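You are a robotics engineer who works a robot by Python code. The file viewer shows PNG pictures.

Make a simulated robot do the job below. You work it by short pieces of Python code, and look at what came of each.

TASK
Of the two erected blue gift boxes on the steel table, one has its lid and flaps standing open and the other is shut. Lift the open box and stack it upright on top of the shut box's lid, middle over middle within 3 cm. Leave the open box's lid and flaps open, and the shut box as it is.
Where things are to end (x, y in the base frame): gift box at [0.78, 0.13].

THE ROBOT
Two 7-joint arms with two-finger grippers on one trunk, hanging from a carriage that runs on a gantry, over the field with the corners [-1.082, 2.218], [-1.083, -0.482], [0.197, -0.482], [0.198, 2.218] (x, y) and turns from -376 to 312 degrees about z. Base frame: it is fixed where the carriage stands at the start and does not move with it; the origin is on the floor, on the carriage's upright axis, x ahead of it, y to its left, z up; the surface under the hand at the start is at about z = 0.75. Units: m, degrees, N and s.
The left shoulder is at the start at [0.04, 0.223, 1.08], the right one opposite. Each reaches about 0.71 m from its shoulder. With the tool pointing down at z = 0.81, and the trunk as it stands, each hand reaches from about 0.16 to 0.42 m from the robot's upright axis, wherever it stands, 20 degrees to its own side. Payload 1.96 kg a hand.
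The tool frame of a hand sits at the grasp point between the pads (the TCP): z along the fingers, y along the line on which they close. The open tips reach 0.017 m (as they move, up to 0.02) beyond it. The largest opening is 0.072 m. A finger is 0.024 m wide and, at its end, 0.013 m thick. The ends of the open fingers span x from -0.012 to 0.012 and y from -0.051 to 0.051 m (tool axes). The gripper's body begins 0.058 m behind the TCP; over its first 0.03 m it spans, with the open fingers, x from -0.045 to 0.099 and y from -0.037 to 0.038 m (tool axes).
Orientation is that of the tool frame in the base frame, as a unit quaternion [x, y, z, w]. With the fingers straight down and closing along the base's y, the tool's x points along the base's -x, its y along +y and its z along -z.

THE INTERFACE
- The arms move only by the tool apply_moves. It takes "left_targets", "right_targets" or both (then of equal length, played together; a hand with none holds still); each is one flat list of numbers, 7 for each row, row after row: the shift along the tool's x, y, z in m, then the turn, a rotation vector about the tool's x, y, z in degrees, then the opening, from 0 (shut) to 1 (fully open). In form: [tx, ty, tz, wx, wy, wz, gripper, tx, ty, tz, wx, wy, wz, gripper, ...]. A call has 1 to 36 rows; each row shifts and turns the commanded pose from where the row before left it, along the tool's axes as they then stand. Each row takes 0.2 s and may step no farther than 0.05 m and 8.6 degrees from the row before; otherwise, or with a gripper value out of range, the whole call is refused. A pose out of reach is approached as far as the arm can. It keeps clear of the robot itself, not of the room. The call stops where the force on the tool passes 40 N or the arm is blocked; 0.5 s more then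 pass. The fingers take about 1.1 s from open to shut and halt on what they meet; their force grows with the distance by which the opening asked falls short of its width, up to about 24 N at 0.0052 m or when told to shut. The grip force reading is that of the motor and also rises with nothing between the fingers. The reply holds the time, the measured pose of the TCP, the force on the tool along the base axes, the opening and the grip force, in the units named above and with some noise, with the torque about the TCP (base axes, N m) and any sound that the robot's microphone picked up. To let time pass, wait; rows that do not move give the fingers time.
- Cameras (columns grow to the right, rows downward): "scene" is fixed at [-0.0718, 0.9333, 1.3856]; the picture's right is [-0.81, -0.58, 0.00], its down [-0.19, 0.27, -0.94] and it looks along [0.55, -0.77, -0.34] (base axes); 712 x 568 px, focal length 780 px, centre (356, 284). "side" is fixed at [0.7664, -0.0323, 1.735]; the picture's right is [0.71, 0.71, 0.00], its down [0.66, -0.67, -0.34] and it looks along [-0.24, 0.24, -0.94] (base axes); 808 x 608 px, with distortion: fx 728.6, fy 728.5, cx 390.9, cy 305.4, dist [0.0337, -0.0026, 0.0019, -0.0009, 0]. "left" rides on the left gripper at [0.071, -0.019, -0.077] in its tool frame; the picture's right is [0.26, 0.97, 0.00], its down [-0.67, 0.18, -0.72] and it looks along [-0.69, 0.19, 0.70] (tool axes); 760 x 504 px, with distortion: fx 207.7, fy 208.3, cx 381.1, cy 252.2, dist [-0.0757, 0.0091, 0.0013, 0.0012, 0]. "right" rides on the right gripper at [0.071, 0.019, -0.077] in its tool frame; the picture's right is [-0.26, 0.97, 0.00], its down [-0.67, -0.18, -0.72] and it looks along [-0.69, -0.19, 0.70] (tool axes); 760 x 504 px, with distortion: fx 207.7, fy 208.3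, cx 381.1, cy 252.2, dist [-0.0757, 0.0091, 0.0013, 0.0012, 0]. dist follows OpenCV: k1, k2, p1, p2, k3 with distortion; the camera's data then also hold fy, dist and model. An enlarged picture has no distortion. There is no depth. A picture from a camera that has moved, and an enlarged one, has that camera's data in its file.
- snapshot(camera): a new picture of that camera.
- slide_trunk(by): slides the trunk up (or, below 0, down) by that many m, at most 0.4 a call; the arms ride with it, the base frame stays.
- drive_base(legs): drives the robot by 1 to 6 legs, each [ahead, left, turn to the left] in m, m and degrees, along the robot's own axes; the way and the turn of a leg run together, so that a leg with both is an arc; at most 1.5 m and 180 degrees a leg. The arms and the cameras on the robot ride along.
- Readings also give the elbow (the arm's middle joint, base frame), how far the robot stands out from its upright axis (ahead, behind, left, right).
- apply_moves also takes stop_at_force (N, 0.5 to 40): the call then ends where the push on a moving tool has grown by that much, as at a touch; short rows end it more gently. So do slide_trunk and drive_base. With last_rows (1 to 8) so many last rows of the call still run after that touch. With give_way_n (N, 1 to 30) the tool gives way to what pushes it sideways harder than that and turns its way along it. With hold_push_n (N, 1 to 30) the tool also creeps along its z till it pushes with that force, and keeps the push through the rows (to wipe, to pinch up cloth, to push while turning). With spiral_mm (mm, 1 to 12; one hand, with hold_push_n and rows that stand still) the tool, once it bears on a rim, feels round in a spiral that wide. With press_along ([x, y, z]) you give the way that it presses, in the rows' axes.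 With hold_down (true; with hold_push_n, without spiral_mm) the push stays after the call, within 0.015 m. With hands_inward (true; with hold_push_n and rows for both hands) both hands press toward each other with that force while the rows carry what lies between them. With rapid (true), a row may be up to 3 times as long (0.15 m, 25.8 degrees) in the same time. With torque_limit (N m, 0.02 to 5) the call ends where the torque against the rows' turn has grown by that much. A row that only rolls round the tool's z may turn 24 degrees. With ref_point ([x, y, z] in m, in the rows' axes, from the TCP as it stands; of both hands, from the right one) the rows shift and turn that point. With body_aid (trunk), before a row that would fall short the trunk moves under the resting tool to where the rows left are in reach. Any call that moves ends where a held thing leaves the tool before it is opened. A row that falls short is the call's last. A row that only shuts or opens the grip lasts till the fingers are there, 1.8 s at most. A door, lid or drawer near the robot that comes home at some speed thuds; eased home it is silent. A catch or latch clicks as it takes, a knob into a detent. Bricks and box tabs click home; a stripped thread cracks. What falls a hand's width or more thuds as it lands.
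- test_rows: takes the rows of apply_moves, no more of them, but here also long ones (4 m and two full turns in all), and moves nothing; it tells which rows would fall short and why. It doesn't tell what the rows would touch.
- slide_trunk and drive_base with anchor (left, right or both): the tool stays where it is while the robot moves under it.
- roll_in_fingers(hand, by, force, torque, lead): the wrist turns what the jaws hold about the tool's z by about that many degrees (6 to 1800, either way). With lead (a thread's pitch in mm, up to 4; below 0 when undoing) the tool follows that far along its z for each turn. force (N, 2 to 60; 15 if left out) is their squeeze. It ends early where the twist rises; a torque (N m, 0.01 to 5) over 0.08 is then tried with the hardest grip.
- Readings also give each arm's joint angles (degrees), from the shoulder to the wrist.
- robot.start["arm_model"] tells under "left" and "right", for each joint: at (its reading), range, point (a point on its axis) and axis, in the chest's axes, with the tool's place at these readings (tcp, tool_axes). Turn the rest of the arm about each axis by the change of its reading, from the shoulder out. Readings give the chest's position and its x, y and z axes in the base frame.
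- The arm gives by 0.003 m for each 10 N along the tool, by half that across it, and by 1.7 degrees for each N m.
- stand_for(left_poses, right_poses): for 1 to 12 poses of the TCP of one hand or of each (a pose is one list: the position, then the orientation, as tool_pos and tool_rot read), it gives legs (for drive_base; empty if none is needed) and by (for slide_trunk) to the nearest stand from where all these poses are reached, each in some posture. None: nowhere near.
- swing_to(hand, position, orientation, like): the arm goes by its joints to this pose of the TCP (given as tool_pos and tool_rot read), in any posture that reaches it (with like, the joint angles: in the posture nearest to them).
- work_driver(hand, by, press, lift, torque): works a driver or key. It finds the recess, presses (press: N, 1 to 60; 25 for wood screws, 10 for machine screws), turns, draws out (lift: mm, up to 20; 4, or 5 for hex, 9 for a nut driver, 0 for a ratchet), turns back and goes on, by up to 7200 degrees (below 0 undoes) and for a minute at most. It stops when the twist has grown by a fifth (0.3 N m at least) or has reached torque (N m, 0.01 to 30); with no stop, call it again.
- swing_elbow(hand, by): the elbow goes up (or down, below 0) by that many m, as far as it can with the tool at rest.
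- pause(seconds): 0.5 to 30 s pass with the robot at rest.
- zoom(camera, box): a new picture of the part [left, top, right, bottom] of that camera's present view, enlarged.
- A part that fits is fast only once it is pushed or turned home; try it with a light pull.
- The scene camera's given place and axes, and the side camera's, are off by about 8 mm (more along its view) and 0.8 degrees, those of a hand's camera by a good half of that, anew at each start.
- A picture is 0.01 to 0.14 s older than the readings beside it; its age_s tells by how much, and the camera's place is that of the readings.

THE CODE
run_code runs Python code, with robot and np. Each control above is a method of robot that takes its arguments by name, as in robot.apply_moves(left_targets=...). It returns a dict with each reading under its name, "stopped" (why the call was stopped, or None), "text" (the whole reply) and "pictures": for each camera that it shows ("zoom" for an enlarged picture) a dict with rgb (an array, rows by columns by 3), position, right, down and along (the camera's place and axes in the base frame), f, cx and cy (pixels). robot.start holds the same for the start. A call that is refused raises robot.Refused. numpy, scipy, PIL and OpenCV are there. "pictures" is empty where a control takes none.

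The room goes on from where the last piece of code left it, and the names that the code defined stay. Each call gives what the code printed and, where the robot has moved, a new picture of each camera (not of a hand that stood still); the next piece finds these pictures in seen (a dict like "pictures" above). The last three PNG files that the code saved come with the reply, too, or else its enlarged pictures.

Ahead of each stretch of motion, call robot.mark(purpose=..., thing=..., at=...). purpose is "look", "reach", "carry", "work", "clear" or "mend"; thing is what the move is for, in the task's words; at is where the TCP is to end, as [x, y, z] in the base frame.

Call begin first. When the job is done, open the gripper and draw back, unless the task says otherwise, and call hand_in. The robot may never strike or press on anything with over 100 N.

Request:
begin()

```text
The code runs in /workdir/runs/start0.
time: 0.0
left_tool_pos: [0.4264, 0.266, 1.1714]
left_tool_rot: [0.0, 1.0, 0.0, 0.0]
left_ft_force: [0.8, -0.4, 0.0]
left_moment: [0.0, 0.01, 0.01]
left_opening: 0.072
left_finger_force: 0.0
left_joint angles: [159.9, 2.3, -6.2, 69.2, -1.6, -90.6, -4.9]
left_elbow: [0.1569, 0.2371, 1.3151]
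right_tool_pos: [0.367, -0.0333, 1.1871]
right_tool_rot: [0.0, 1.0, -0.001, 0.0]
right_ft_force: [0.1, 0.1, 0.4]
right_moment: [0.01, 0.02, -0.02]
right_opening: 0.072
right_finger_force: 0.0
right_joint angles: [164.5, -12.1, 31.8, 67.1, 28.0, -93.8, 5.8]
right_elbow: [0.1308, -0.1529, 1.3155]
trunk travel left (down, up): [-0.403, 0.437]
robot x, y, heading: [-0.0022, -0.0009, 0.1]
stands out: [0.472, 0.094, 0.317, 0.283]
chest position: [0.0008, 0.0001, 1.0804]
chest axes: [[1.0, 0.0, 0.0], [0.0, 1.0, 0.0], [0.0, 0.0, 1.0]]
at 0 s; pictures: scene, right, left, side
```

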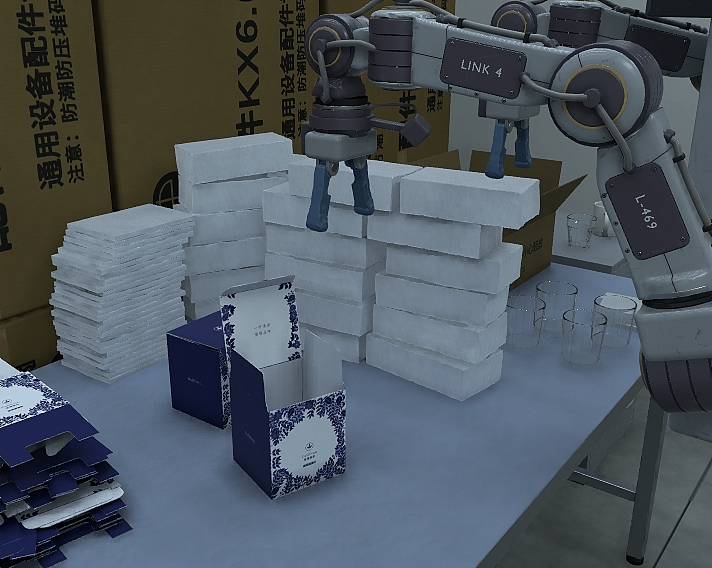

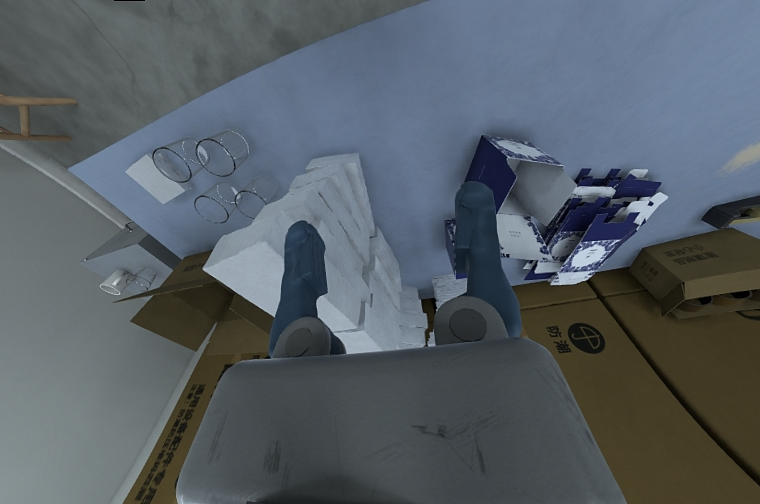

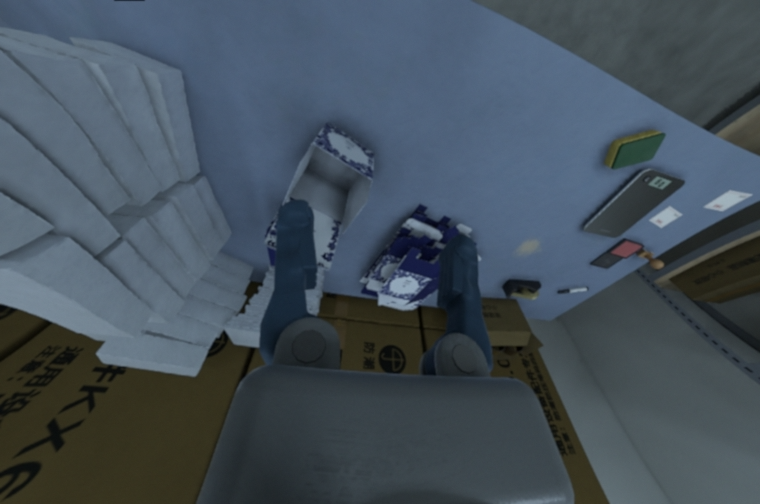

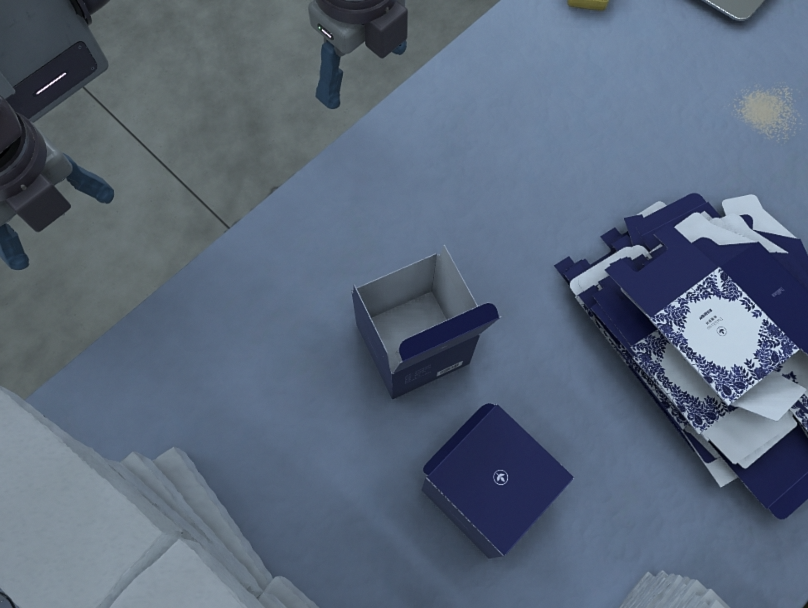

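```python
import json
S=robot.start
print(S.keys())
for k,p in S['pictures'].items():
    print(k,{a:b for a,b in p.items() if a!='rgb'})
print(S['arm_model'])
from PIL import Image
z1=robot.zoom(camera='side',box=[330,225,530,415])['pictures']['zoom']
z2=robot.zoom(camera='side',box=[400,385,600,575])['pictures']['zoom']
z3=robot.zoom(camera='scene',box=[140,260,380,510])['pictures']['zoom']
for i,z in enumerate([z1,z2,z3]):
    print({a:b for a,b in z.items() if a!='rgb'},z['rgb'].shape)
    Image.fromarray(z['rgb']).save(f'z{i+1}.png')
```

```text
dict_keys(['stopped', 'text', 'time', 'left_tool_pos', 'left_tool_rot', 'left_ft_force', 'left_moment', 'left_opening', 'left_finger_force', 'left_joint angles', 'left_elbow', 'right_tool_pos', 'right_tool_rot', 'right_ft_force', 'right_moment', 'right_opening', 'right_finger_force', 'right_joint angles', 'right_elbow', 'trunk travel left (down, up)', 'robot x, y, heading', 'stands out', 'chest position', 'chest axes', 'pictures', 'arm_model'])
scene {'position': array([-0.0718,  0.9333,  1.3856]), 'right': array([-0.8138, -0.5812,  0.    ]), 'down': array([-0.1947,  0.2726, -0.9422]), 'along': array([ 0.5476, -0.7667, -0.335 ]), 'f': 780.3, 'cx': 356.0, 'cy': 284.0, 'age_s': 0.033}
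right {'position': array([ 0.2962, -0.0142,  1.2647]), 'right': array([ 2.626e-01,  9.649e-01, -7.000e-04]), 'down': array([ 0.6737, -0.1828,  0.716 ]), 'along': array([ 0.6908, -0.1884, -0.6981]), 'f': 207.7, 'cx': 381.1, 'cy': 252.2, 'fy': 208.3, 'dist': array([-0.0757,  0.0091,  0.0013,  0.0012,  0.    ]), 'model': 'radial', 'age_s': 0.024}
left {'position': array([0.3572, 0.245 , 1.2493]), 'right': array([-2.628e-01,  9.649e-01, -5.000e-04]), 'down': array([0.6741, 0.184 , 0.7154]), 'along': array([ 0.6903,  0.1876, -0.6987]), 'f': 207.7, 'cx': 381.1, 'cy': 252.2, 'fy': 208.3, 'dist': array([-0.0757,  0.0091,  0.0013,  0.0012,  0.    ]), 'model': 'radial', 'age_s': 0.019}
side {'position': array([ 0.7664, -0.0323,  1.735 ]), 'right': array([0.7081, 0.7061, 0.    ]), 'down': array([ 0.6632, -0.6651, -0.3432]), 'along': array([-0.2423,  0.243 , -0.9393]), 'f': 728.6, 'cx': 390.9, 'cy': 305.4, 'fy': 728.5, 'dist': array([ 0.0337, -0.0026,  0.0019, -0.0009,  0.    ]), 'model': 'radial', 'age_s': 0.049}
{'left': {'at': [159.94, 2.28, -6.17, 69.17, -1.64, -90.64, -4.93], 'range': [[-66.0, 170.0], [-23.0, 147.0], [-147.0, 147.0], [2.0, 144.0], [-84.0, 84.0], [-115.0, 115.0], [-172.0, 172.0]], 'point': [[0.04, 0.1579, 0.0], [0.04, 0.2227, 0.0], [0.0668, 0.2258, 0.0734], [0.1552, 0.236, 0.235], [0.3575, 0.2593, 0.2651], [0.4267, 0.2653, 0.2659], [0.4267, 0.2653, 0.2109]], 'axis': [[0.0, -1.0, 0.0], [-0.9394, 0.0, 0.3429], [-0.3427, -0.0398, -0.9386], [-0.1144, 0.9934, -0.0003], [-0.0112, -0.001, 0.9999], [0.086, -0.9963, 0.0], [0.0, 0.0, 1.0]], 'slides': [False, False, False, False, False, False, False], 'tcp': [0.4267, 0.2653, 0.0929], 'tool_axes': [[-1.0, 0.0, 0.0], [0.0, 1.0, 0.0], [0.0, 0.0, -1.0]]}, 'right': {'at': [164.49, -12.12, 31.83, 67.13, 28.03, -93.75, 5.78], 'range':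 [[-66.0, 170.0], [-23.0, 147.0], [-147.0, 147.0], [2.0, 144.0], [-84.0, 84.0], [-115.0, 115.0], [-172.0, 172.0]], 'point': [[0.04, -0.1579, 0.0], [0.04, -0.2227, 0.0], [0.0604, -0.2063, 0.0737], [0.13, -0.1537, 0.2363], [0.2973, -0.0403, 0.2759], [0.3662, -0.0333, 0.2805], [0.3662, -0.0333, 0.2255]], 'axis': [[0.0, -1.0, 0.0], [0.9636, 0.0, -0.2674], [0.2614, 0.2099, 0.9421], [-0.5559, 0.8307, -0.0308], [0.0657, 0.0069, -0.9978], [0.1013, -0.9949, -0.0002], [0.0006, 0.0003, -1.0]], 'slides': [False, False, False, False, False, False, False], 'tcp': [0.3663, -0.0332, 0.1075], 'tool_axes': [[-1.0, -0.0005, -0.0006], [-0.0005, 1.0, 0.0003], [0.0006, 0.0003, -1.0]]}}
{'position': array([ 0.7664, -0.0323,  1.735 ]), 'right': array([0.7081, 0.7061, 0.    ]), 'down': array([ 0.6632, -0.6651, -0.3432]), 'along': array([-0.2423,  0.243 , -0.9393]), 'f': 2338.2, 'cx': 278.6, 'cy': 257.9, 'age_s': 0.049} (609, 808, 3)
{'position': array([ 0.7664, -0.0323,  1.735 ]), 'right': array([0.7081, 0.7061, 0.    ]), 'down': array([ 0.6632, -0.6651, -0.3432]), 'along': array([-0.2423,  0.243 , -0.9393]), 'f': 2353.6, 'cx': 52.4, 'cy': -256.0, 'age_s': 0.049} (609, 808, 3)
{'position': array([-0.0718,  0.9333,  1.3856]), 'right': array([-0.8138, -0.5812,  0.    ]), 'down': array([-0.1947,  0.2726, -0.9422]), 'along': array([ 0.5476, -0.7667, -0.335 ]), 'f': 1772.8, 'cx': 574.1, 'cy': 54.5, 'age_s': 0.033} (568, 712, 3)
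at 0 s; pictures: z1.png, z2.png, z3.png
```

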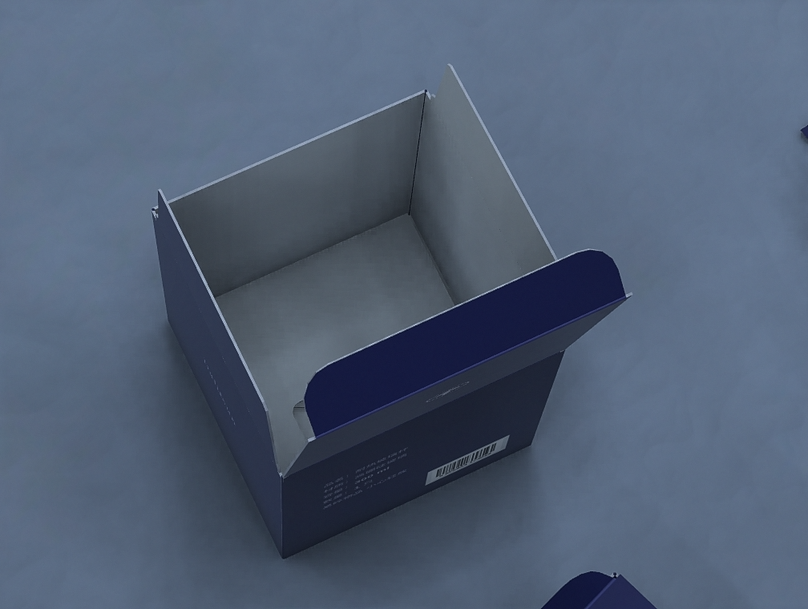

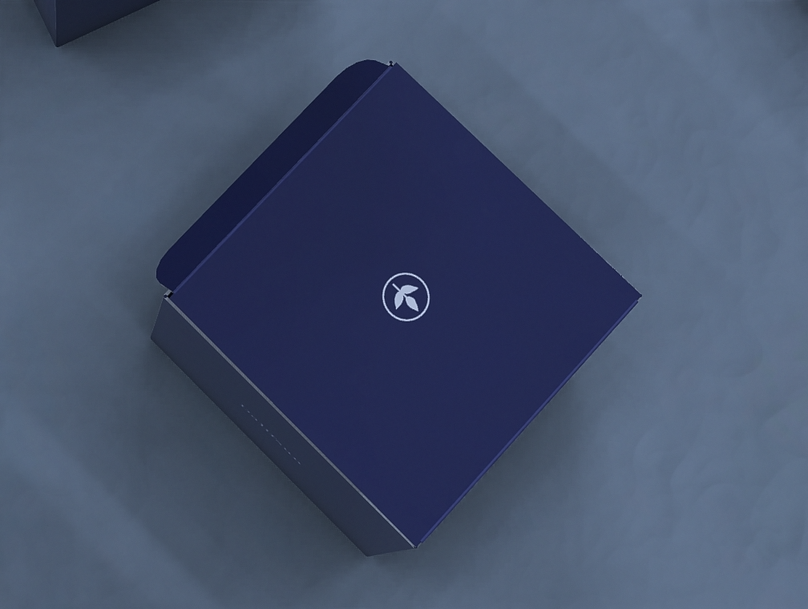

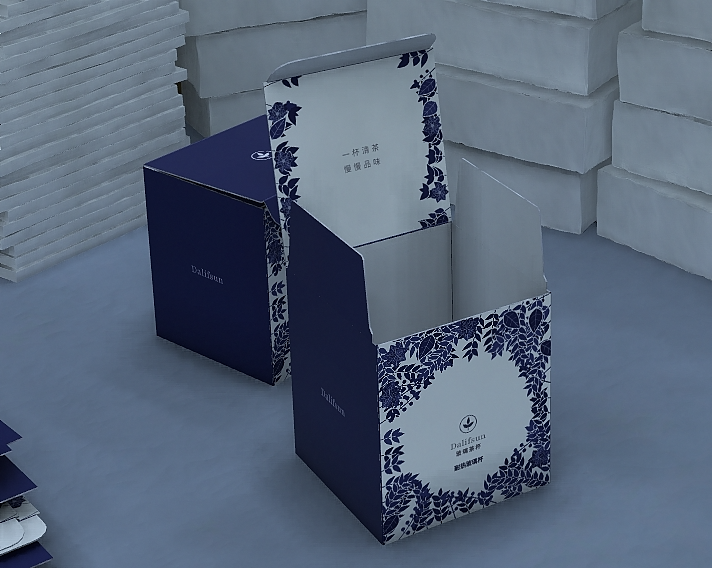

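```python
import cv2
def ray(p,uv):
    u,v=uv
    fy=p.get('fy',p['f'])
    if 'dist' in p:
        K=np.array([[p['f'],0,p['cx']],[0,fy,p['cy']],[0,0,1]])
        x,y=cv2.undistortPointsIter(np.array([[[u,v]]],float),K,np.array(p['dist']),None,None,(3,100,1e-9))[0,0]
    else:
        x,y=(u-p['cx'])/p['f'],(v-p['cy'])/fy
    d=np.array(p['along'])+x*np.array(p['right'])+y*np.array(p['down'])
    return np.array(p['position']),d/np.linalg.norm(d)
def onz(p,uv,z):
    o,d=ray(p,uv); return o+d*(z-o[2])/d[2]
def tri(*obs):
    A=np.zeros((3,3));b=np.zeros(3);R=[ray(p,uv) for p,uv in obs]
    for o,d in R:
        M=np.eye(3)-np.outer(d,d);A+=M;b+=M@o
    X=np.linalg.solve(A,b)
    return X,[np.linalg.norm(np.cross(X-o,d)) for o,d in R]
def proj(p,X):
    v=np.array(X)-p['position'];z=v@p['along'];x=v@p['right']/z;y=v@p['down']/z
    if 'dist' in p:
        k1,k2,p1,p2,k3=p['dist'];r=x*x+y*y;s=1+k1*r+k2*r*r+k3*r**3
        x,y=x*s+2*p1*x*y+p2*(r+2*x*x),y*s+p1*(r+2*y*y)+2*p2*x*y
    return np.array([p['cx']+p['f']*x,p['cy']+p.get('fy',p['f'])*y])
np.set_printoptions(precision=4,suppress=True)
for n,a,b in [('front top L',(427,91),(377,345)),('front top R',(154,211),(551,292)),('front bot R',(168,320),(550,484)),('back top R',(282,476),(452,222)),('lid top R',(311,439),(434,48)),('lid top L',(631,294),(264,84)),('flapL front',(449,65),(361,253)),('flapR front',(160,190),(540,205)),('flapR back',(268,414),(464,158))]:
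    print(n,*tri((z1,a),(z3,b)))
for n,a,b in [('shut top back L',(641,296),(144,166)),('shut top front L',(393,63),(265,205)),('logo',(406,297),(264,155))]:
    print(n,*tri((z2,a),(z3,b)))
print('on table')
for uv in [(283,557),(531,446),(168,320)]: print(onz(z1,uv,.75))
for uv in [(385,545),(550,484),(296,453),(157,336),(274,385)]: print(onz(z3,uv,.75))
for uv in [(151,340),(369,556)]: print(onz(z2,uv,.75))
zl=robot.zoom(camera='left',box=[240,110,400,290])['pictures']['zoom']
zr=robot.zoom(camera='right',box=[430,120,600,290])['pictures']['zoom']
Image.fromarray(zl['rgb']).save('zl.png');Image.fromarray(zr['rgb']).save('zr.png')
print({a:b for a,b in zl.items() if a!='rgb'});print({a:b for a,b in zr.items() if a!='rgb'})
```

```text
front top L [0.5395 0.2742 0.8938] [np.float64(0.0026216510736536158), np.float64(0.002621651073653562)]
front top R [0.4989 0.1634 0.8927] [np.float64(0.0030785433186140258), np.float64(0.0030785433186139807)]
front bot R [0.4989 0.1639 0.7588] [np.float64(0.00216192169036951), np.float64(0.002161921690369585)]
back top R [0.6087 0.1232 0.8942] [np.float64(0.0031377780043819227), np.float64(0.003137778004381882)]
lid top R [0.6271 0.1163 1.009 ] [np.float64(0.004148267444375789), np.float64(0.004148267444375838)]
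lid top L [0.668  0.226  1.0094] [np.float64(0.003069798953741326), np.float64(0.003069798953741325)]
flapL front [0.5524 0.2691 0.9458] [np.float64(0.0018643011586201687), np.float64(0.0018643011586200898)]
flapR front [0.5109 0.1583 0.945 ] [np.float64(0.0032956075533776353), np.float64(0.003295607553377697)]
flapR back [0.5973 0.1256 0.9431] [np.float64(0.004574182076892487), np.float64(0.004574182076892567)]
shut top back L [0.8382 0.1816 0.898 ] [np.float64(0.003246974034056741), np.float64(0.003246974034056983)]
shut top front L [0.7214 0.1814 0.8987] [np.float64(0.003709165788337607), np.float64(0.003709165788337699)]
logo [0.7801 0.123  0.9002] [np.float64(0.0035426233961119483), np.float64(0.003542623396111765)]
on table
[0.61   0.1272 0.75  ]
[0.6518 0.2384 0.75  ]
[0.4983 0.167  0.75  ]
[0.5476 0.2619 0.75  ]
[0.5054 0.1516 0.75  ]
[0.6623 0.2193 0.75  ]
[0.857  0.1638 0.75  ]
[0.7361 0.1647 0.75  ]
[0.7235 0.0677 0.75  ]
[0.8425 0.0688 0.75  ]
{'position': array([0.3572, 0.245 , 1.2493]), 'right': array([-0.2628,  0.9649, -0.0005]), 'down': array([0.6741, 0.184 , 0.7154]), 'along': array([ 0.6903,  0.1876, -0.6987]), 'f': 543.6, 'cx': 554.5, 'cy': 402.1, 'age_s': 0.019}
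{'position': array([ 0.2962, -0.0142,  1.2647]), 'right': array([ 0.2626,  0.9649, -0.0007]), 'down': array([ 0.6737, -0.1828,  0.716 ]), 'along': array([ 0.6908, -0.1884, -0.6981]), 'f': 553.2, 'cx': -12.6, 'cy': 396.2, 'age_s': 0.024}
at 0 s; pictures: zl.png, zr.png
```

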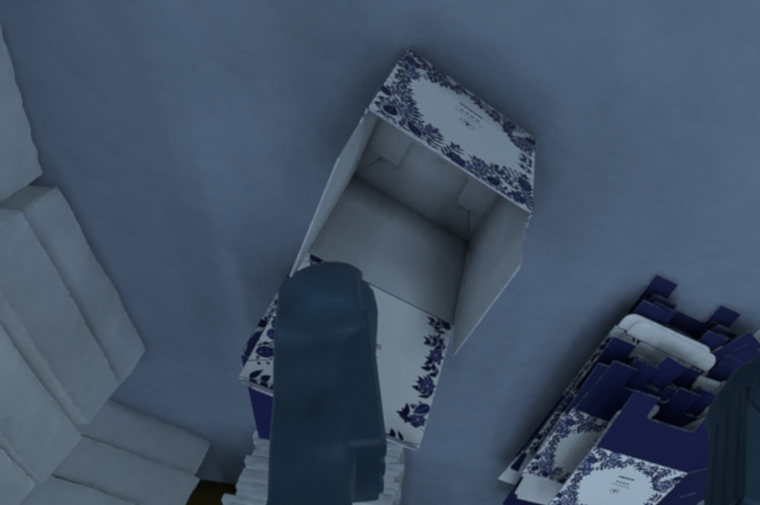

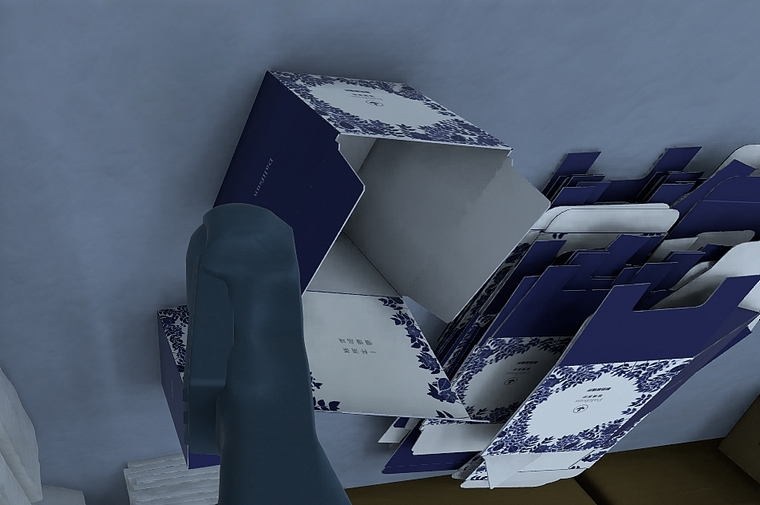

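```python
g1=robot.zoom(camera='scene',box=[270,60,470,245])['pictures']['zoom']
g2=robot.zoom(camera='side',box=[280,0,440,120])['pictures']['zoom']
g3=robot.zoom(camera='side',box=[0,100,200,280])['pictures']['zoom']
for i,z in enumerate([g1,g2,g3]): Image.fromarray(z['rgb']).save(f'g{i+1}.png')
P=S['pictures']
print('edge',onz(P['side'],(30,398),.755),onz(P['side'],(500,0),.755))
print('foam top', tri((P['scene'],(540,180)),(P['right'],(203,268))), tri((P['scene'],(519,197)),(P['right'],(266,243))))
for n,a,b,c,d in [('front top L',(427,91),(377,345),(532,212),(511,150)),('front top R',(154,211),(551,292),(369,108),(339,133)),('front bot R',(168,320),(550,484),(410,50),(268,71))]:
    print(n,tri((z1,a),(z3,b),(zl,c),(zr,d)), tri((zl,c),(zr,d)))
```

```text
edge [ 0.2613 -0.2184  0.755 ] [0.2572 0.7386 0.755 ]
foam top (array([ 0.4112, -0.2589,  1.1199]), [np.float64(0.0009239885995917793), np.float64(0.000923988599591735)]) (array([ 0.4063, -0.1693,  1.1093]), [np.float64(0.0012564311384746572), np.float64(0.0012564311384747424)])
front top L (array([0.5345, 0.2774, 0.8928]), [np.float64(0.006380766769808732), np.float64(0.003610973575493462), np.float64(0.002424465057879818), np.float64(0.0055390095036798905)]) (array([0.5277, 0.276 , 0.8988]), [np.float64(0.001303505863679732), np.float64(0.0013035058636798554)])
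front top R (array([0.4946, 0.1665, 0.8918]), [np.float64(0.006292148716281856), np.float64(0.0036247859014246447), np.float64(0.0010888286110530792), np.float64(0.0062724194814791755)]) (array([0.4895, 0.1673, 0.8964]), [np.float64(0.0026015890984088445), np.float64(0.002601589098408796)])
front bot R (array([0.4948, 0.1668, 0.7588]), [np.float64(0.005814141834759767), np.float64(0.002788850034116605), np.float64(0.0015220421390840524), np.float64(0.006286607871149798)]) (array([0.4892, 0.1674, 0.7665]), [np.float64(0.0023944547832202394), np.float64(0.0023944547832201782)])
at 0 s; pictures: g1.png, g2.png, g3.png
```

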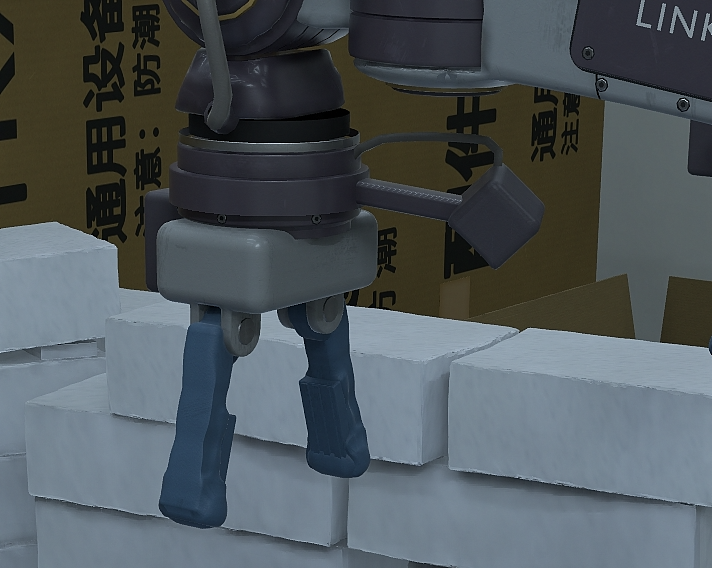

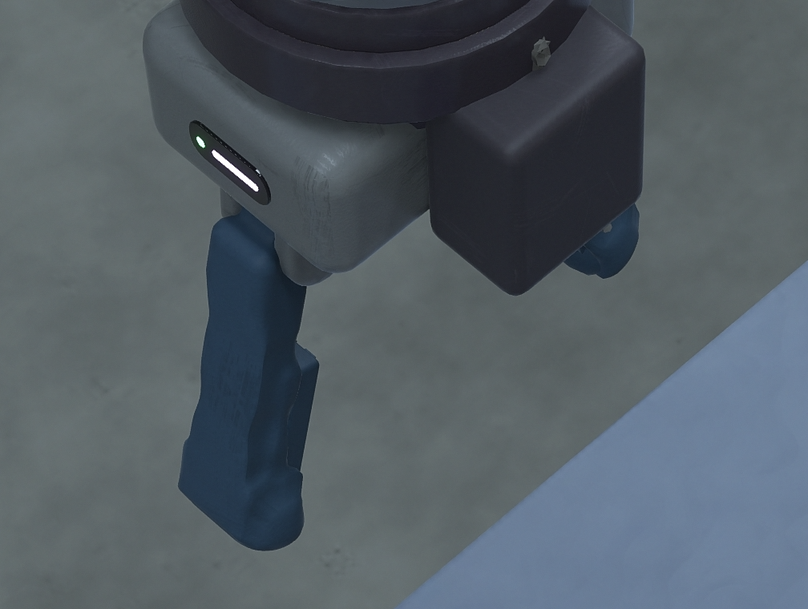

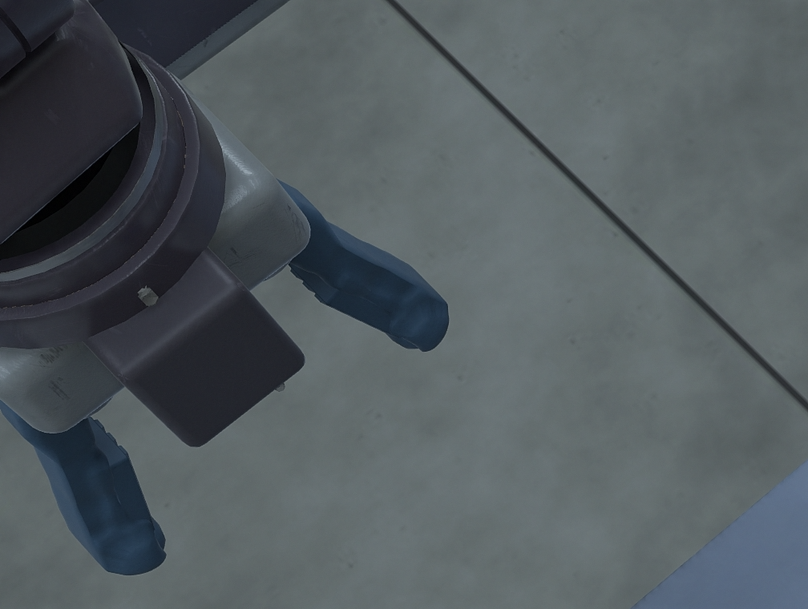

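```python
from scipy.spatial.transform import Rotation as Rot, Slerp
R0=Rot.from_quat([0,1,0,0])
def Ryaw(a): return Rot.from_euler('z',a,degrees=True)*R0
def pose(p,R): return list(map(float,p))+list(map(float,R.as_quat()))
def rows_from(p,R,wps):
    out=[];p=np.array(p,float)
    for q,Q,g in wps:
        out+=list(R.inv().apply(np.array(q)-p))+list((R.inv()*Q).as_rotvec(degrees=True))+[g]
        p,R=np.array(q,float),Q
    return [float(x) for x in out]
p0=np.array(S['left_tool_pos']);Rs=Rot.from_quat(S['left_tool_rot'])
for y0,y1 in [(-110,-90),(70,90)]:
    W=[([.515,.222,.95],Ryaw(y0),.6),([.515,.222,.875],Ryaw(y0),.6),([.515,.222,1.04],Ryaw(y0),.6),([.72,.13,1.04],Ryaw(y1),.6),([.72,.13,1.008],Ryaw(y1),.6),([.72,.13,1.07],Ryaw(y1),.6)]
    print(robot.test_rows(left_targets=rows_from(p0,Rs,W))['text'])
    print(robot.stand_for(left_poses=[pose(a,b) for a,b,_ in W])['text'])
```

```text
left hand would fall short: row 4, 5, 6 (row 4: the arm is stretched; short by 0.175 m and 16.0 degrees; no clear posture reaches the last pose from here; with body_aid the robot looks for a place from which the rows are in reach)
legs: [[0.1937, -0.0749, 0.0], [0.0, 0.0, -15.0]]
by: 0.1
left hand would fall short: row 4, 5, 6 (row 4: the arm is stretched; short by 0.18 m and 16.0 degrees; no clear posture reaches the last pose from here; with body_aid the robot looks for a place from which the rows are in reach)
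legs: [[0.1937, -0.0749, 0.0], [0.0, 0.0, -15.0]]
by: 0.1
at 0 s; pictures: scene, side
```

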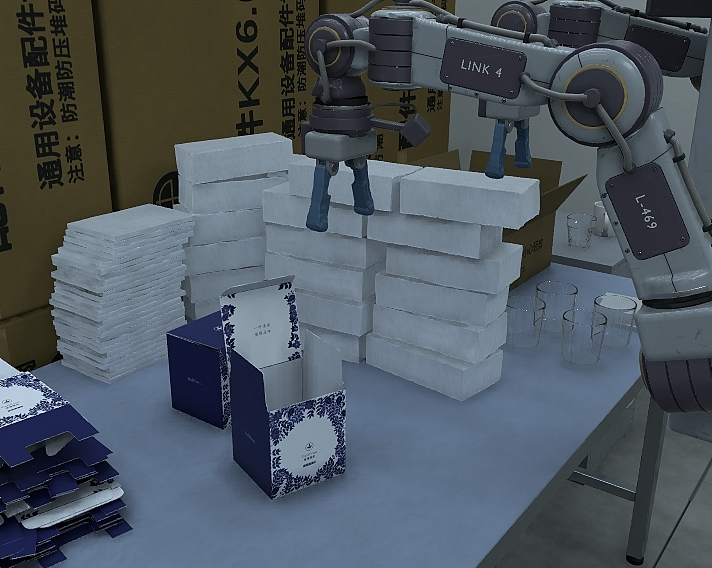

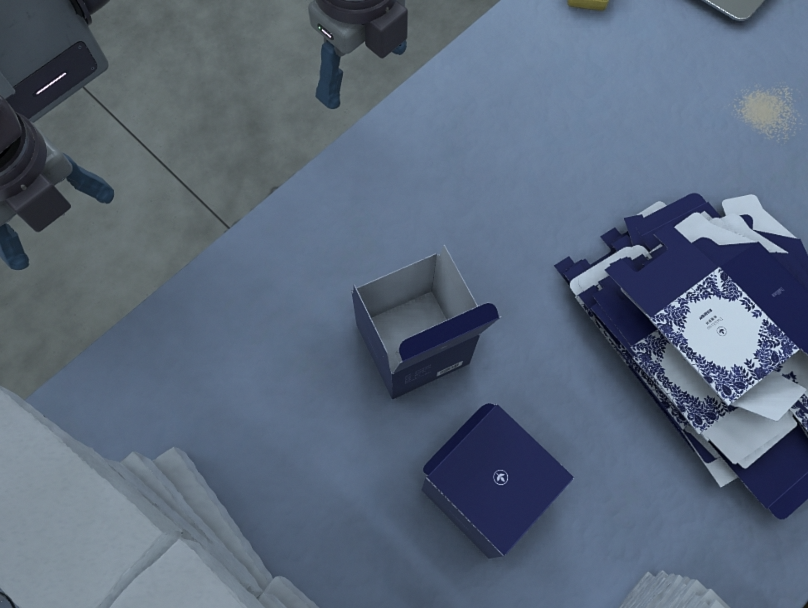

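```python
def ease(n,r=0.3):
    t=(np.arange(n)+.5)/n
    v=np.minimum(1,np.minimum(t,1-t)/r); v=np.sin(v*np.pi/2)
    return np.cumsum(v)/v.sum()
def show(r):
    print({k:r[k] for k in ['stopped','time','left_tool_pos','left_tool_rot','left_ft_force','left_moment','left_opening','left_finger_force','left_joint angles','right_tool_pos','robot x, y, heading','chest position'] if k in r})
pre=np.array([.513,.222,.94])
W=[]
for s in ease(18):
    sx=1-(1-s)**1.5
    p=p0+(pre-p0)*np.array([sx,sx,s])
    W.append((p,Ryaw(-110*s),1-0.5*s))
rows=rows_from(p0,Rs,W)
print(np.abs(np.array(rows).reshape(-1,7)).max(0))
t=robot.test_rows(left_targets=rows)['text'];print(t)
if 'short' not in t:
    robot.mark(purpose='reach',thing='open gift box',at=[.513,.222,.875])
    r=robot.apply_moves(left_targets=rows);show(r)
    cp,cR=pre.copy(),Ryaw(-110)
```

```text
[0.0089 0.0041 0.0164 0.     0.     7.8021 0.9949]
every row is in reach
{'stopped': None, 'time': 4.2, 'left_tool_pos': [0.5136, 0.2225, 0.9402], 'left_tool_rot': [0.82, 0.573, 0.0, -0.001], 'left_ft_force': [1.2, -0.7, -0.4], 'left_moment': [0.02, 0.0, 0.01], 'left_opening': 0.0362, 'left_finger_force': 0.1, 'left_joint angles': [123.9, -6.0, -21.6, 60.4, -43.8, -58.7, -78.4], 'right_tool_pos': [0.3669, -0.0333, 1.1871], 'robot x, y, heading': [-0.0022, -0.0009, 0.1], 'chest position': [0.0008, 0.0001, 1.0804]}
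at 4 s; pictures: scene, left, side
```

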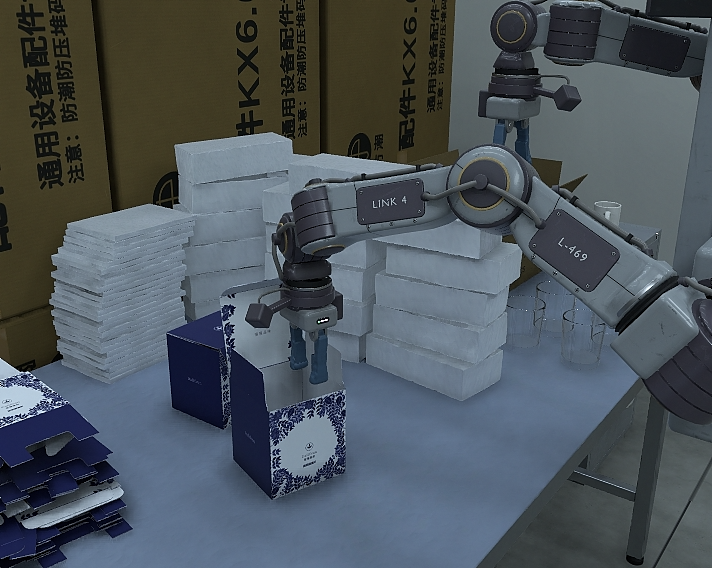

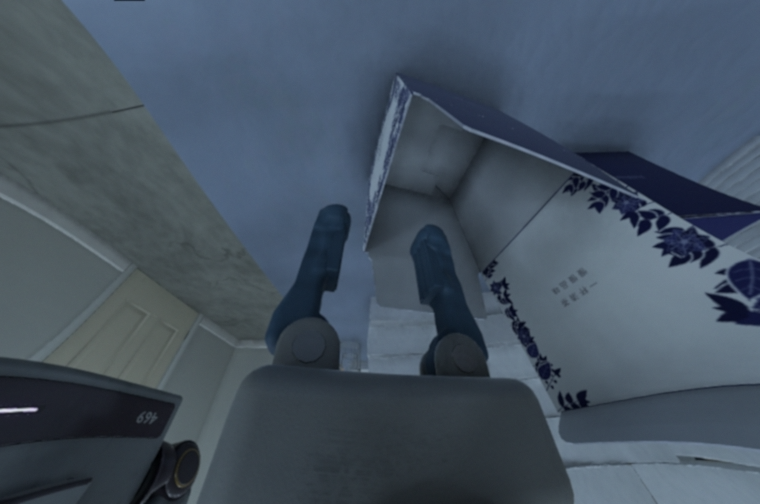

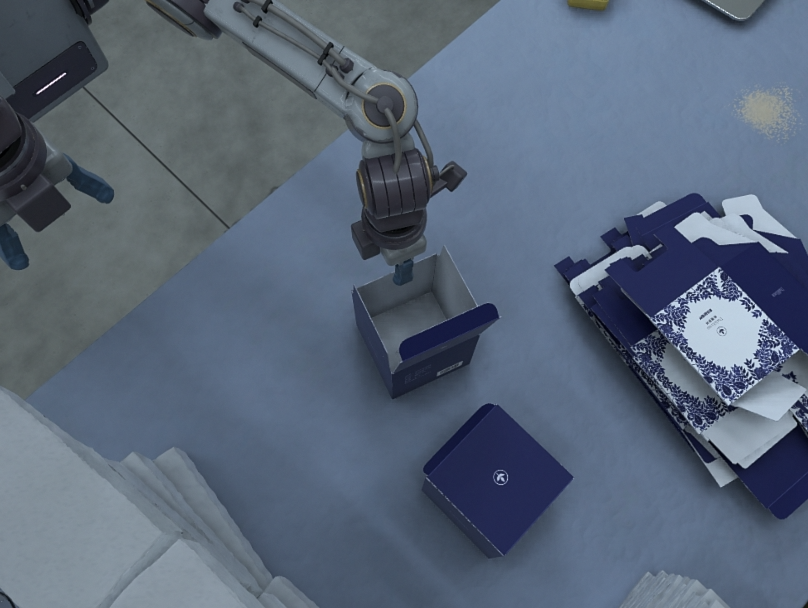

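```python
L1=seen['left']
h1=robot.zoom(camera='left',box=[300,55,520,275])['pictures']['zoom']
print({a:b for a,b in h1.items() if a!='rgb'})
Image.fromarray(h1['rgb']).resize((1520,1010),Image.LANCZOS).save('h1.png')
s1=robot.zoom(camera='side',box=[330,195,490,315])['pictures']['zoom']
s2=robot.zoom(camera='scene',box=[220,270,400,430])['pictures']['zoom']
Image.fromarray(s1['rgb']).save('s1.png');Image.fromarray(s2['rgb']).save('s2.png')
for X in [[0.5345, 0.2774, 0.8928],[0.4946, 0.1665, 0.8918],[0.4948, 0.1668, 0.7588],[0.5345, 0.2774, 0.7588]]: print(proj(L1,X),proj(h1,X)*2)
```

```text
{'position': array([0.5206, 0.2944, 1.0171]), 'right': array([ 0.9965, -0.0836, -0.0034]), 'down': array([-0.0559, -0.6964,  0.7155]), 'along': array([-0.0622, -0.7128, -0.6986]), 'f': 431.7, 'cx': 312.1, 'cy': 456.0, 'age_s': 0.043}
[412.9216  94.8456] [762.3522 226.5291]
[364.0771 253.2071] [553.3802 916.1696]
[370.4642 180.8557] [579.4051 613.1037]
[397.7792  74.6975] [696.9411 129.4426]
at 4 s; pictures: h1.png, s1.png, s2.png
```

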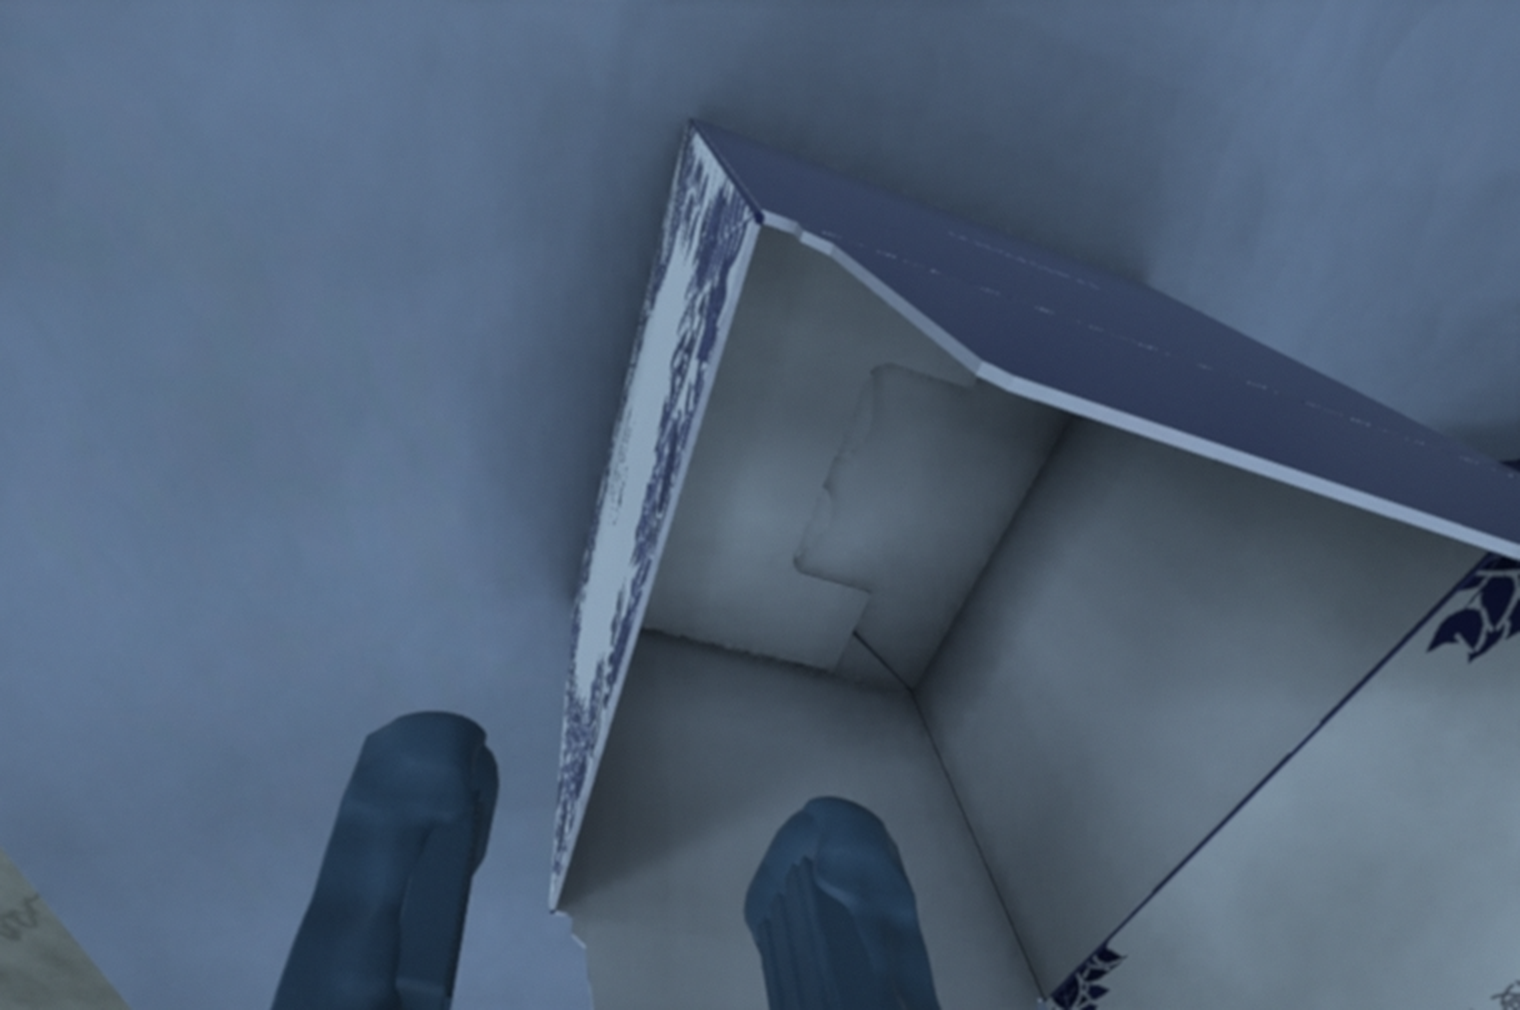

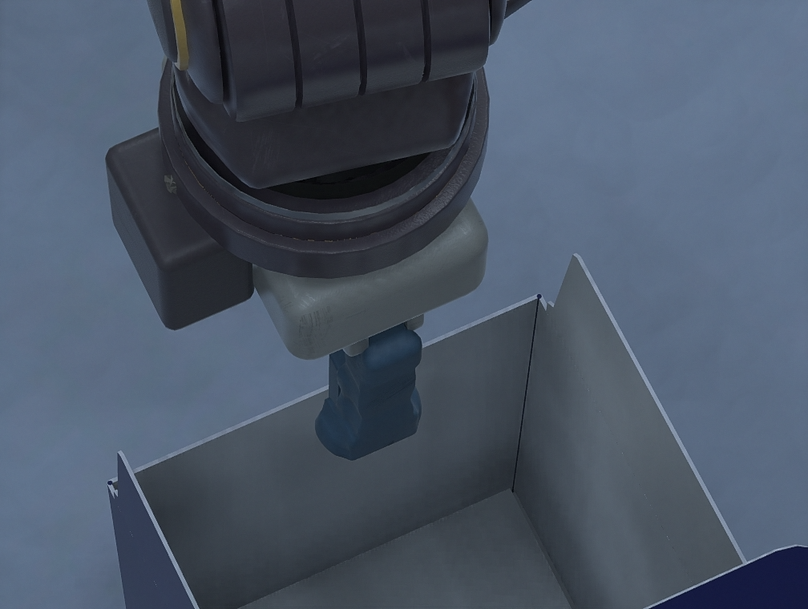

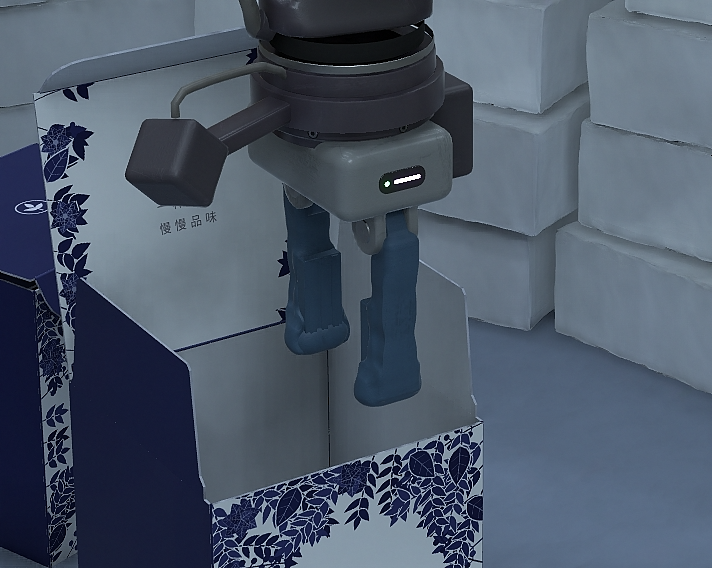

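```python
for z in [.885,.889,.893]:
    a=onz(h1,(380,109),z);b=onz(h1,(276.5,455),z);print(z,a,b,(a+b)/2,np.linalg.norm(a-b),np.degrees(np.arctan2(*(a-b)[:2])))
g=np.array([.5142,.2225,.875])
W=[(cp+(g-cp)*s,cR,.5-.15*s) for s in ease(8)]+[(g,cR,0.)]+[(g,cR,0.)]
robot.mark(purpose='reach',thing='open gift box',at=g.tolist())
r=robot.apply_moves(left_targets=rows_from(cp,cR,W));show(r);cp=g.copy()
```

```text
0.885 [0.5351 0.2772 0.885 ] [0.4934 0.1615 0.885 ] [0.5142 0.2193 0.885 ] 0.12296598807334401 19.813562622323467
0.889 [0.5346 0.2777 0.889 ] [0.4942 0.1655 0.889 ] [0.5144 0.2216 0.889 ] 0.11924256678421925 19.81356262232345
0.893 [0.5342 0.2782 0.893 ] [0.495  0.1695 0.893 ] [0.5146 0.2239 0.893 ] 0.11551914549509452 19.813562622323463
{'stopped': None, 'time': 7.3, 'left_tool_pos': [0.5148, 0.2221, 0.8748], 'left_tool_rot': [0.819, 0.574, 0.002, 0.002], 'left_ft_force': [0.0, -0.1, 0.4], 'left_moment': [-0.03, 0.01, -0.03], 'left_opening': 0.0008, 'left_finger_force': 19.5, 'left_joint angles': [116.3, -8.0, -24.2, 61.4, -41.0, -49.6, -80.5], 'right_tool_pos': [0.3669, -0.0333, 1.1871], 'robot x, y, heading': [-0.0022, -0.0009, 0.1], 'chest position': [0.0008, 0.0001, 1.0804]}
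at 7 s; pictures: scene, left, side
```

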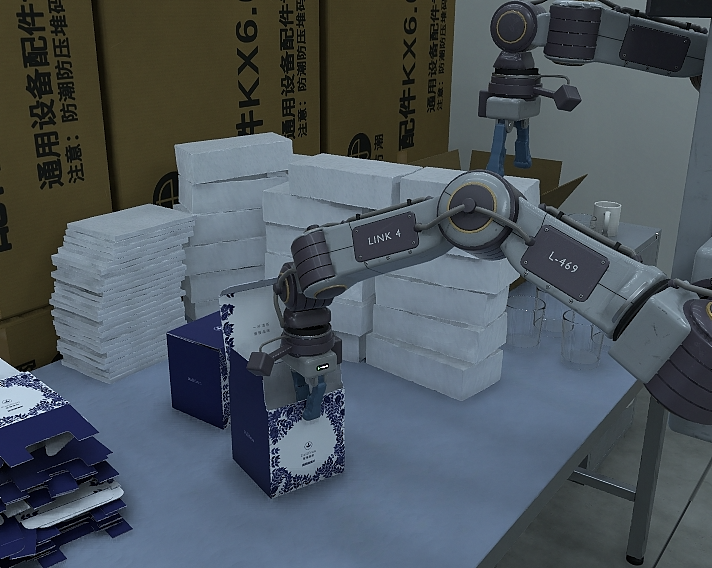

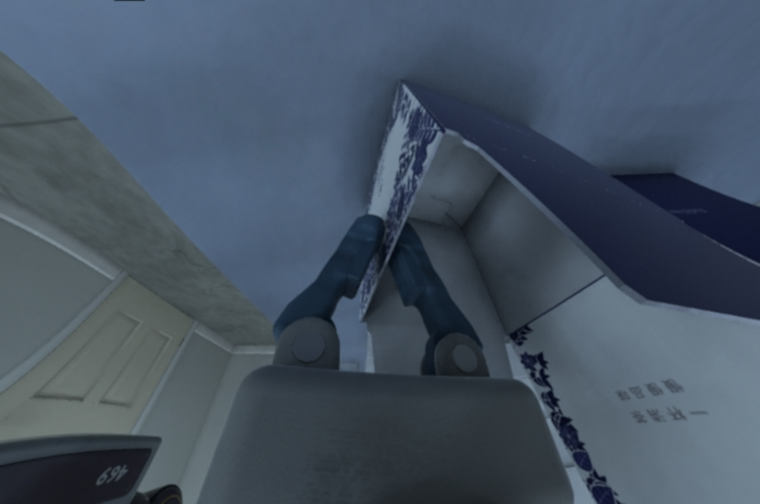

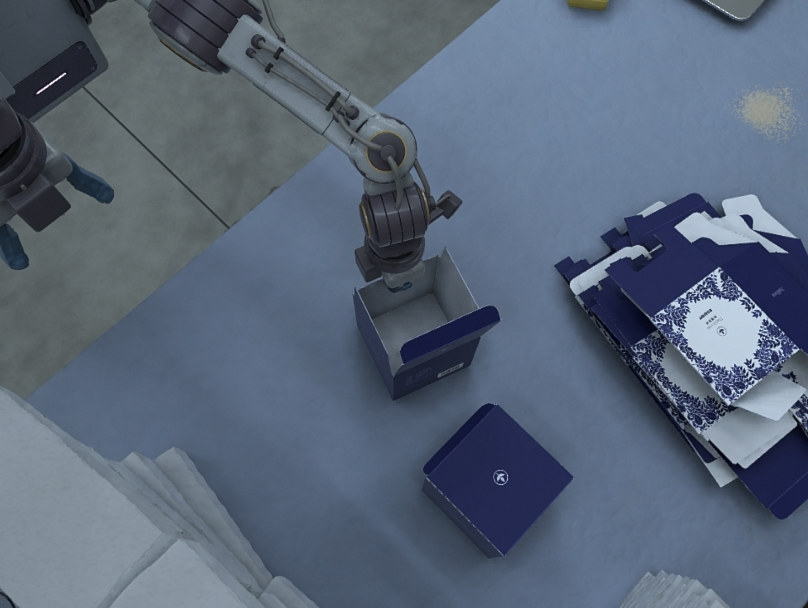

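```python
L2=seen['left'];r_grasp=r
c=[onz(z2,uv,.897) for uv in [(393,63),(168,295),(417,546),(641,296)]]
print(np.array(c),np.mean(c,0),np.degrees(np.arctan2((c[3]-c[0])[1],(c[3]-c[0])[0])),np.degrees(np.arctan2((c[2]-c[1])[1],(c[2]-c[1])[0])))
up=np.array([.525,.205,1.048])
W=[]
for s in ease(14):
    k=np.clip((s-.15)/.85,0,1);k=k*k*(3-2*k)
    W.append((cp+(up-cp)*np.array([k,k,s]),Ryaw(-110+20*k),0.))
rows=rows_from(cp,cR,W)
t=robot.test_rows(left_targets=rows)['text'];print(t)
print(robot.test_rows(left_targets=rows_from(cp,cR,W+[([.535,.2,1.01],Ryaw(-90),0),([.535,.2,1.06],Ryaw(-90),0)]))['text'])
if 'short' not in t:
    robot.mark(purpose='carry',thing='open gift box',at=[.72,.13,1.01])
    r=robot.apply_moves(left_targets=rows);show(r);cp,cR=up.copy(),Ryaw(-90)
```

```text
[[0.7239 0.1845 0.897 ]
 [0.7235 0.0679 0.897 ]
 [0.8405 0.0675 0.897 ]
 [0.8406 0.1843 0.897 ]] [0.7821 0.1261 0.897 ] -0.09311904083934079 -0.23533146864657709
every row is in reach
every row is in reach
{'stopped': None, 'time': 10.5, 'left_tool_pos': [0.5251, 0.2025, 1.0487], 'left_tool_rot': [0.709, 0.705, 0.002, -0.001], 'left_ft_force': [-1.1, -0.9, 0.1], 'left_moment': [-0.04, 0.01, -0.07], 'left_opening': 0.001, 'left_finger_force': 19.6, 'left_joint angles': [129.1, 0.1, -4.9, 44.9, -32.2, -83.3, -61.4], 'right_tool_pos': [0.3669, -0.0334, 1.1871], 'robot x, y, heading': [-0.0022, -0.0009, 0.1], 'chest position': [0.0008, -0.0, 1.0804]}
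at 10 s; pictures: scene, left, side
```

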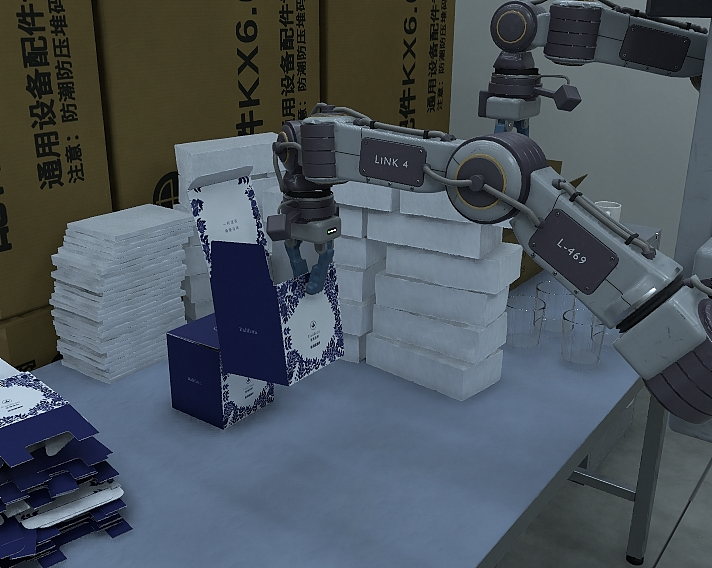

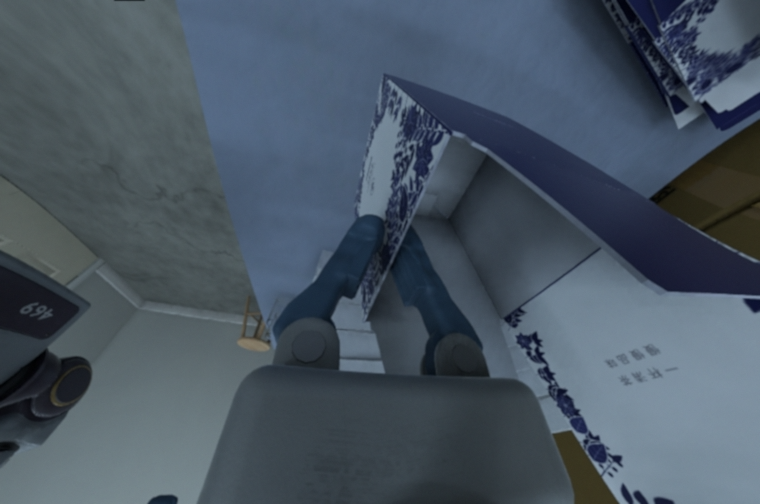

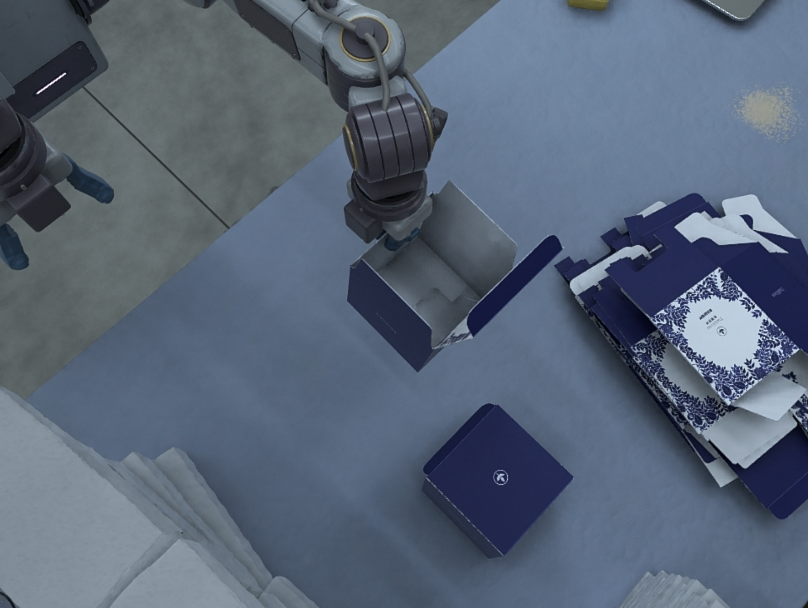

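```python
r_up=r;L3=seen['left']
h2=robot.zoom(camera='left',box=[320,55,640,335])['pictures']['zoom']
s1=robot.zoom(camera='side',box=[330,170,580,380])['pictures']['zoom']
s2=robot.zoom(camera='scene',box=[140,155,380,440])['pictures']['zoom']
for n,z in [('h2',h2),('s1',s1),('s2',s2)]:
    im=Image.fromarray(z['rgb']);im.resize((im.width*2,im.height*2),Image.LANCZOS).save(n+'.png')
```

```text
at 10 s; pictures: h2.png, s1.png, s2.png
```

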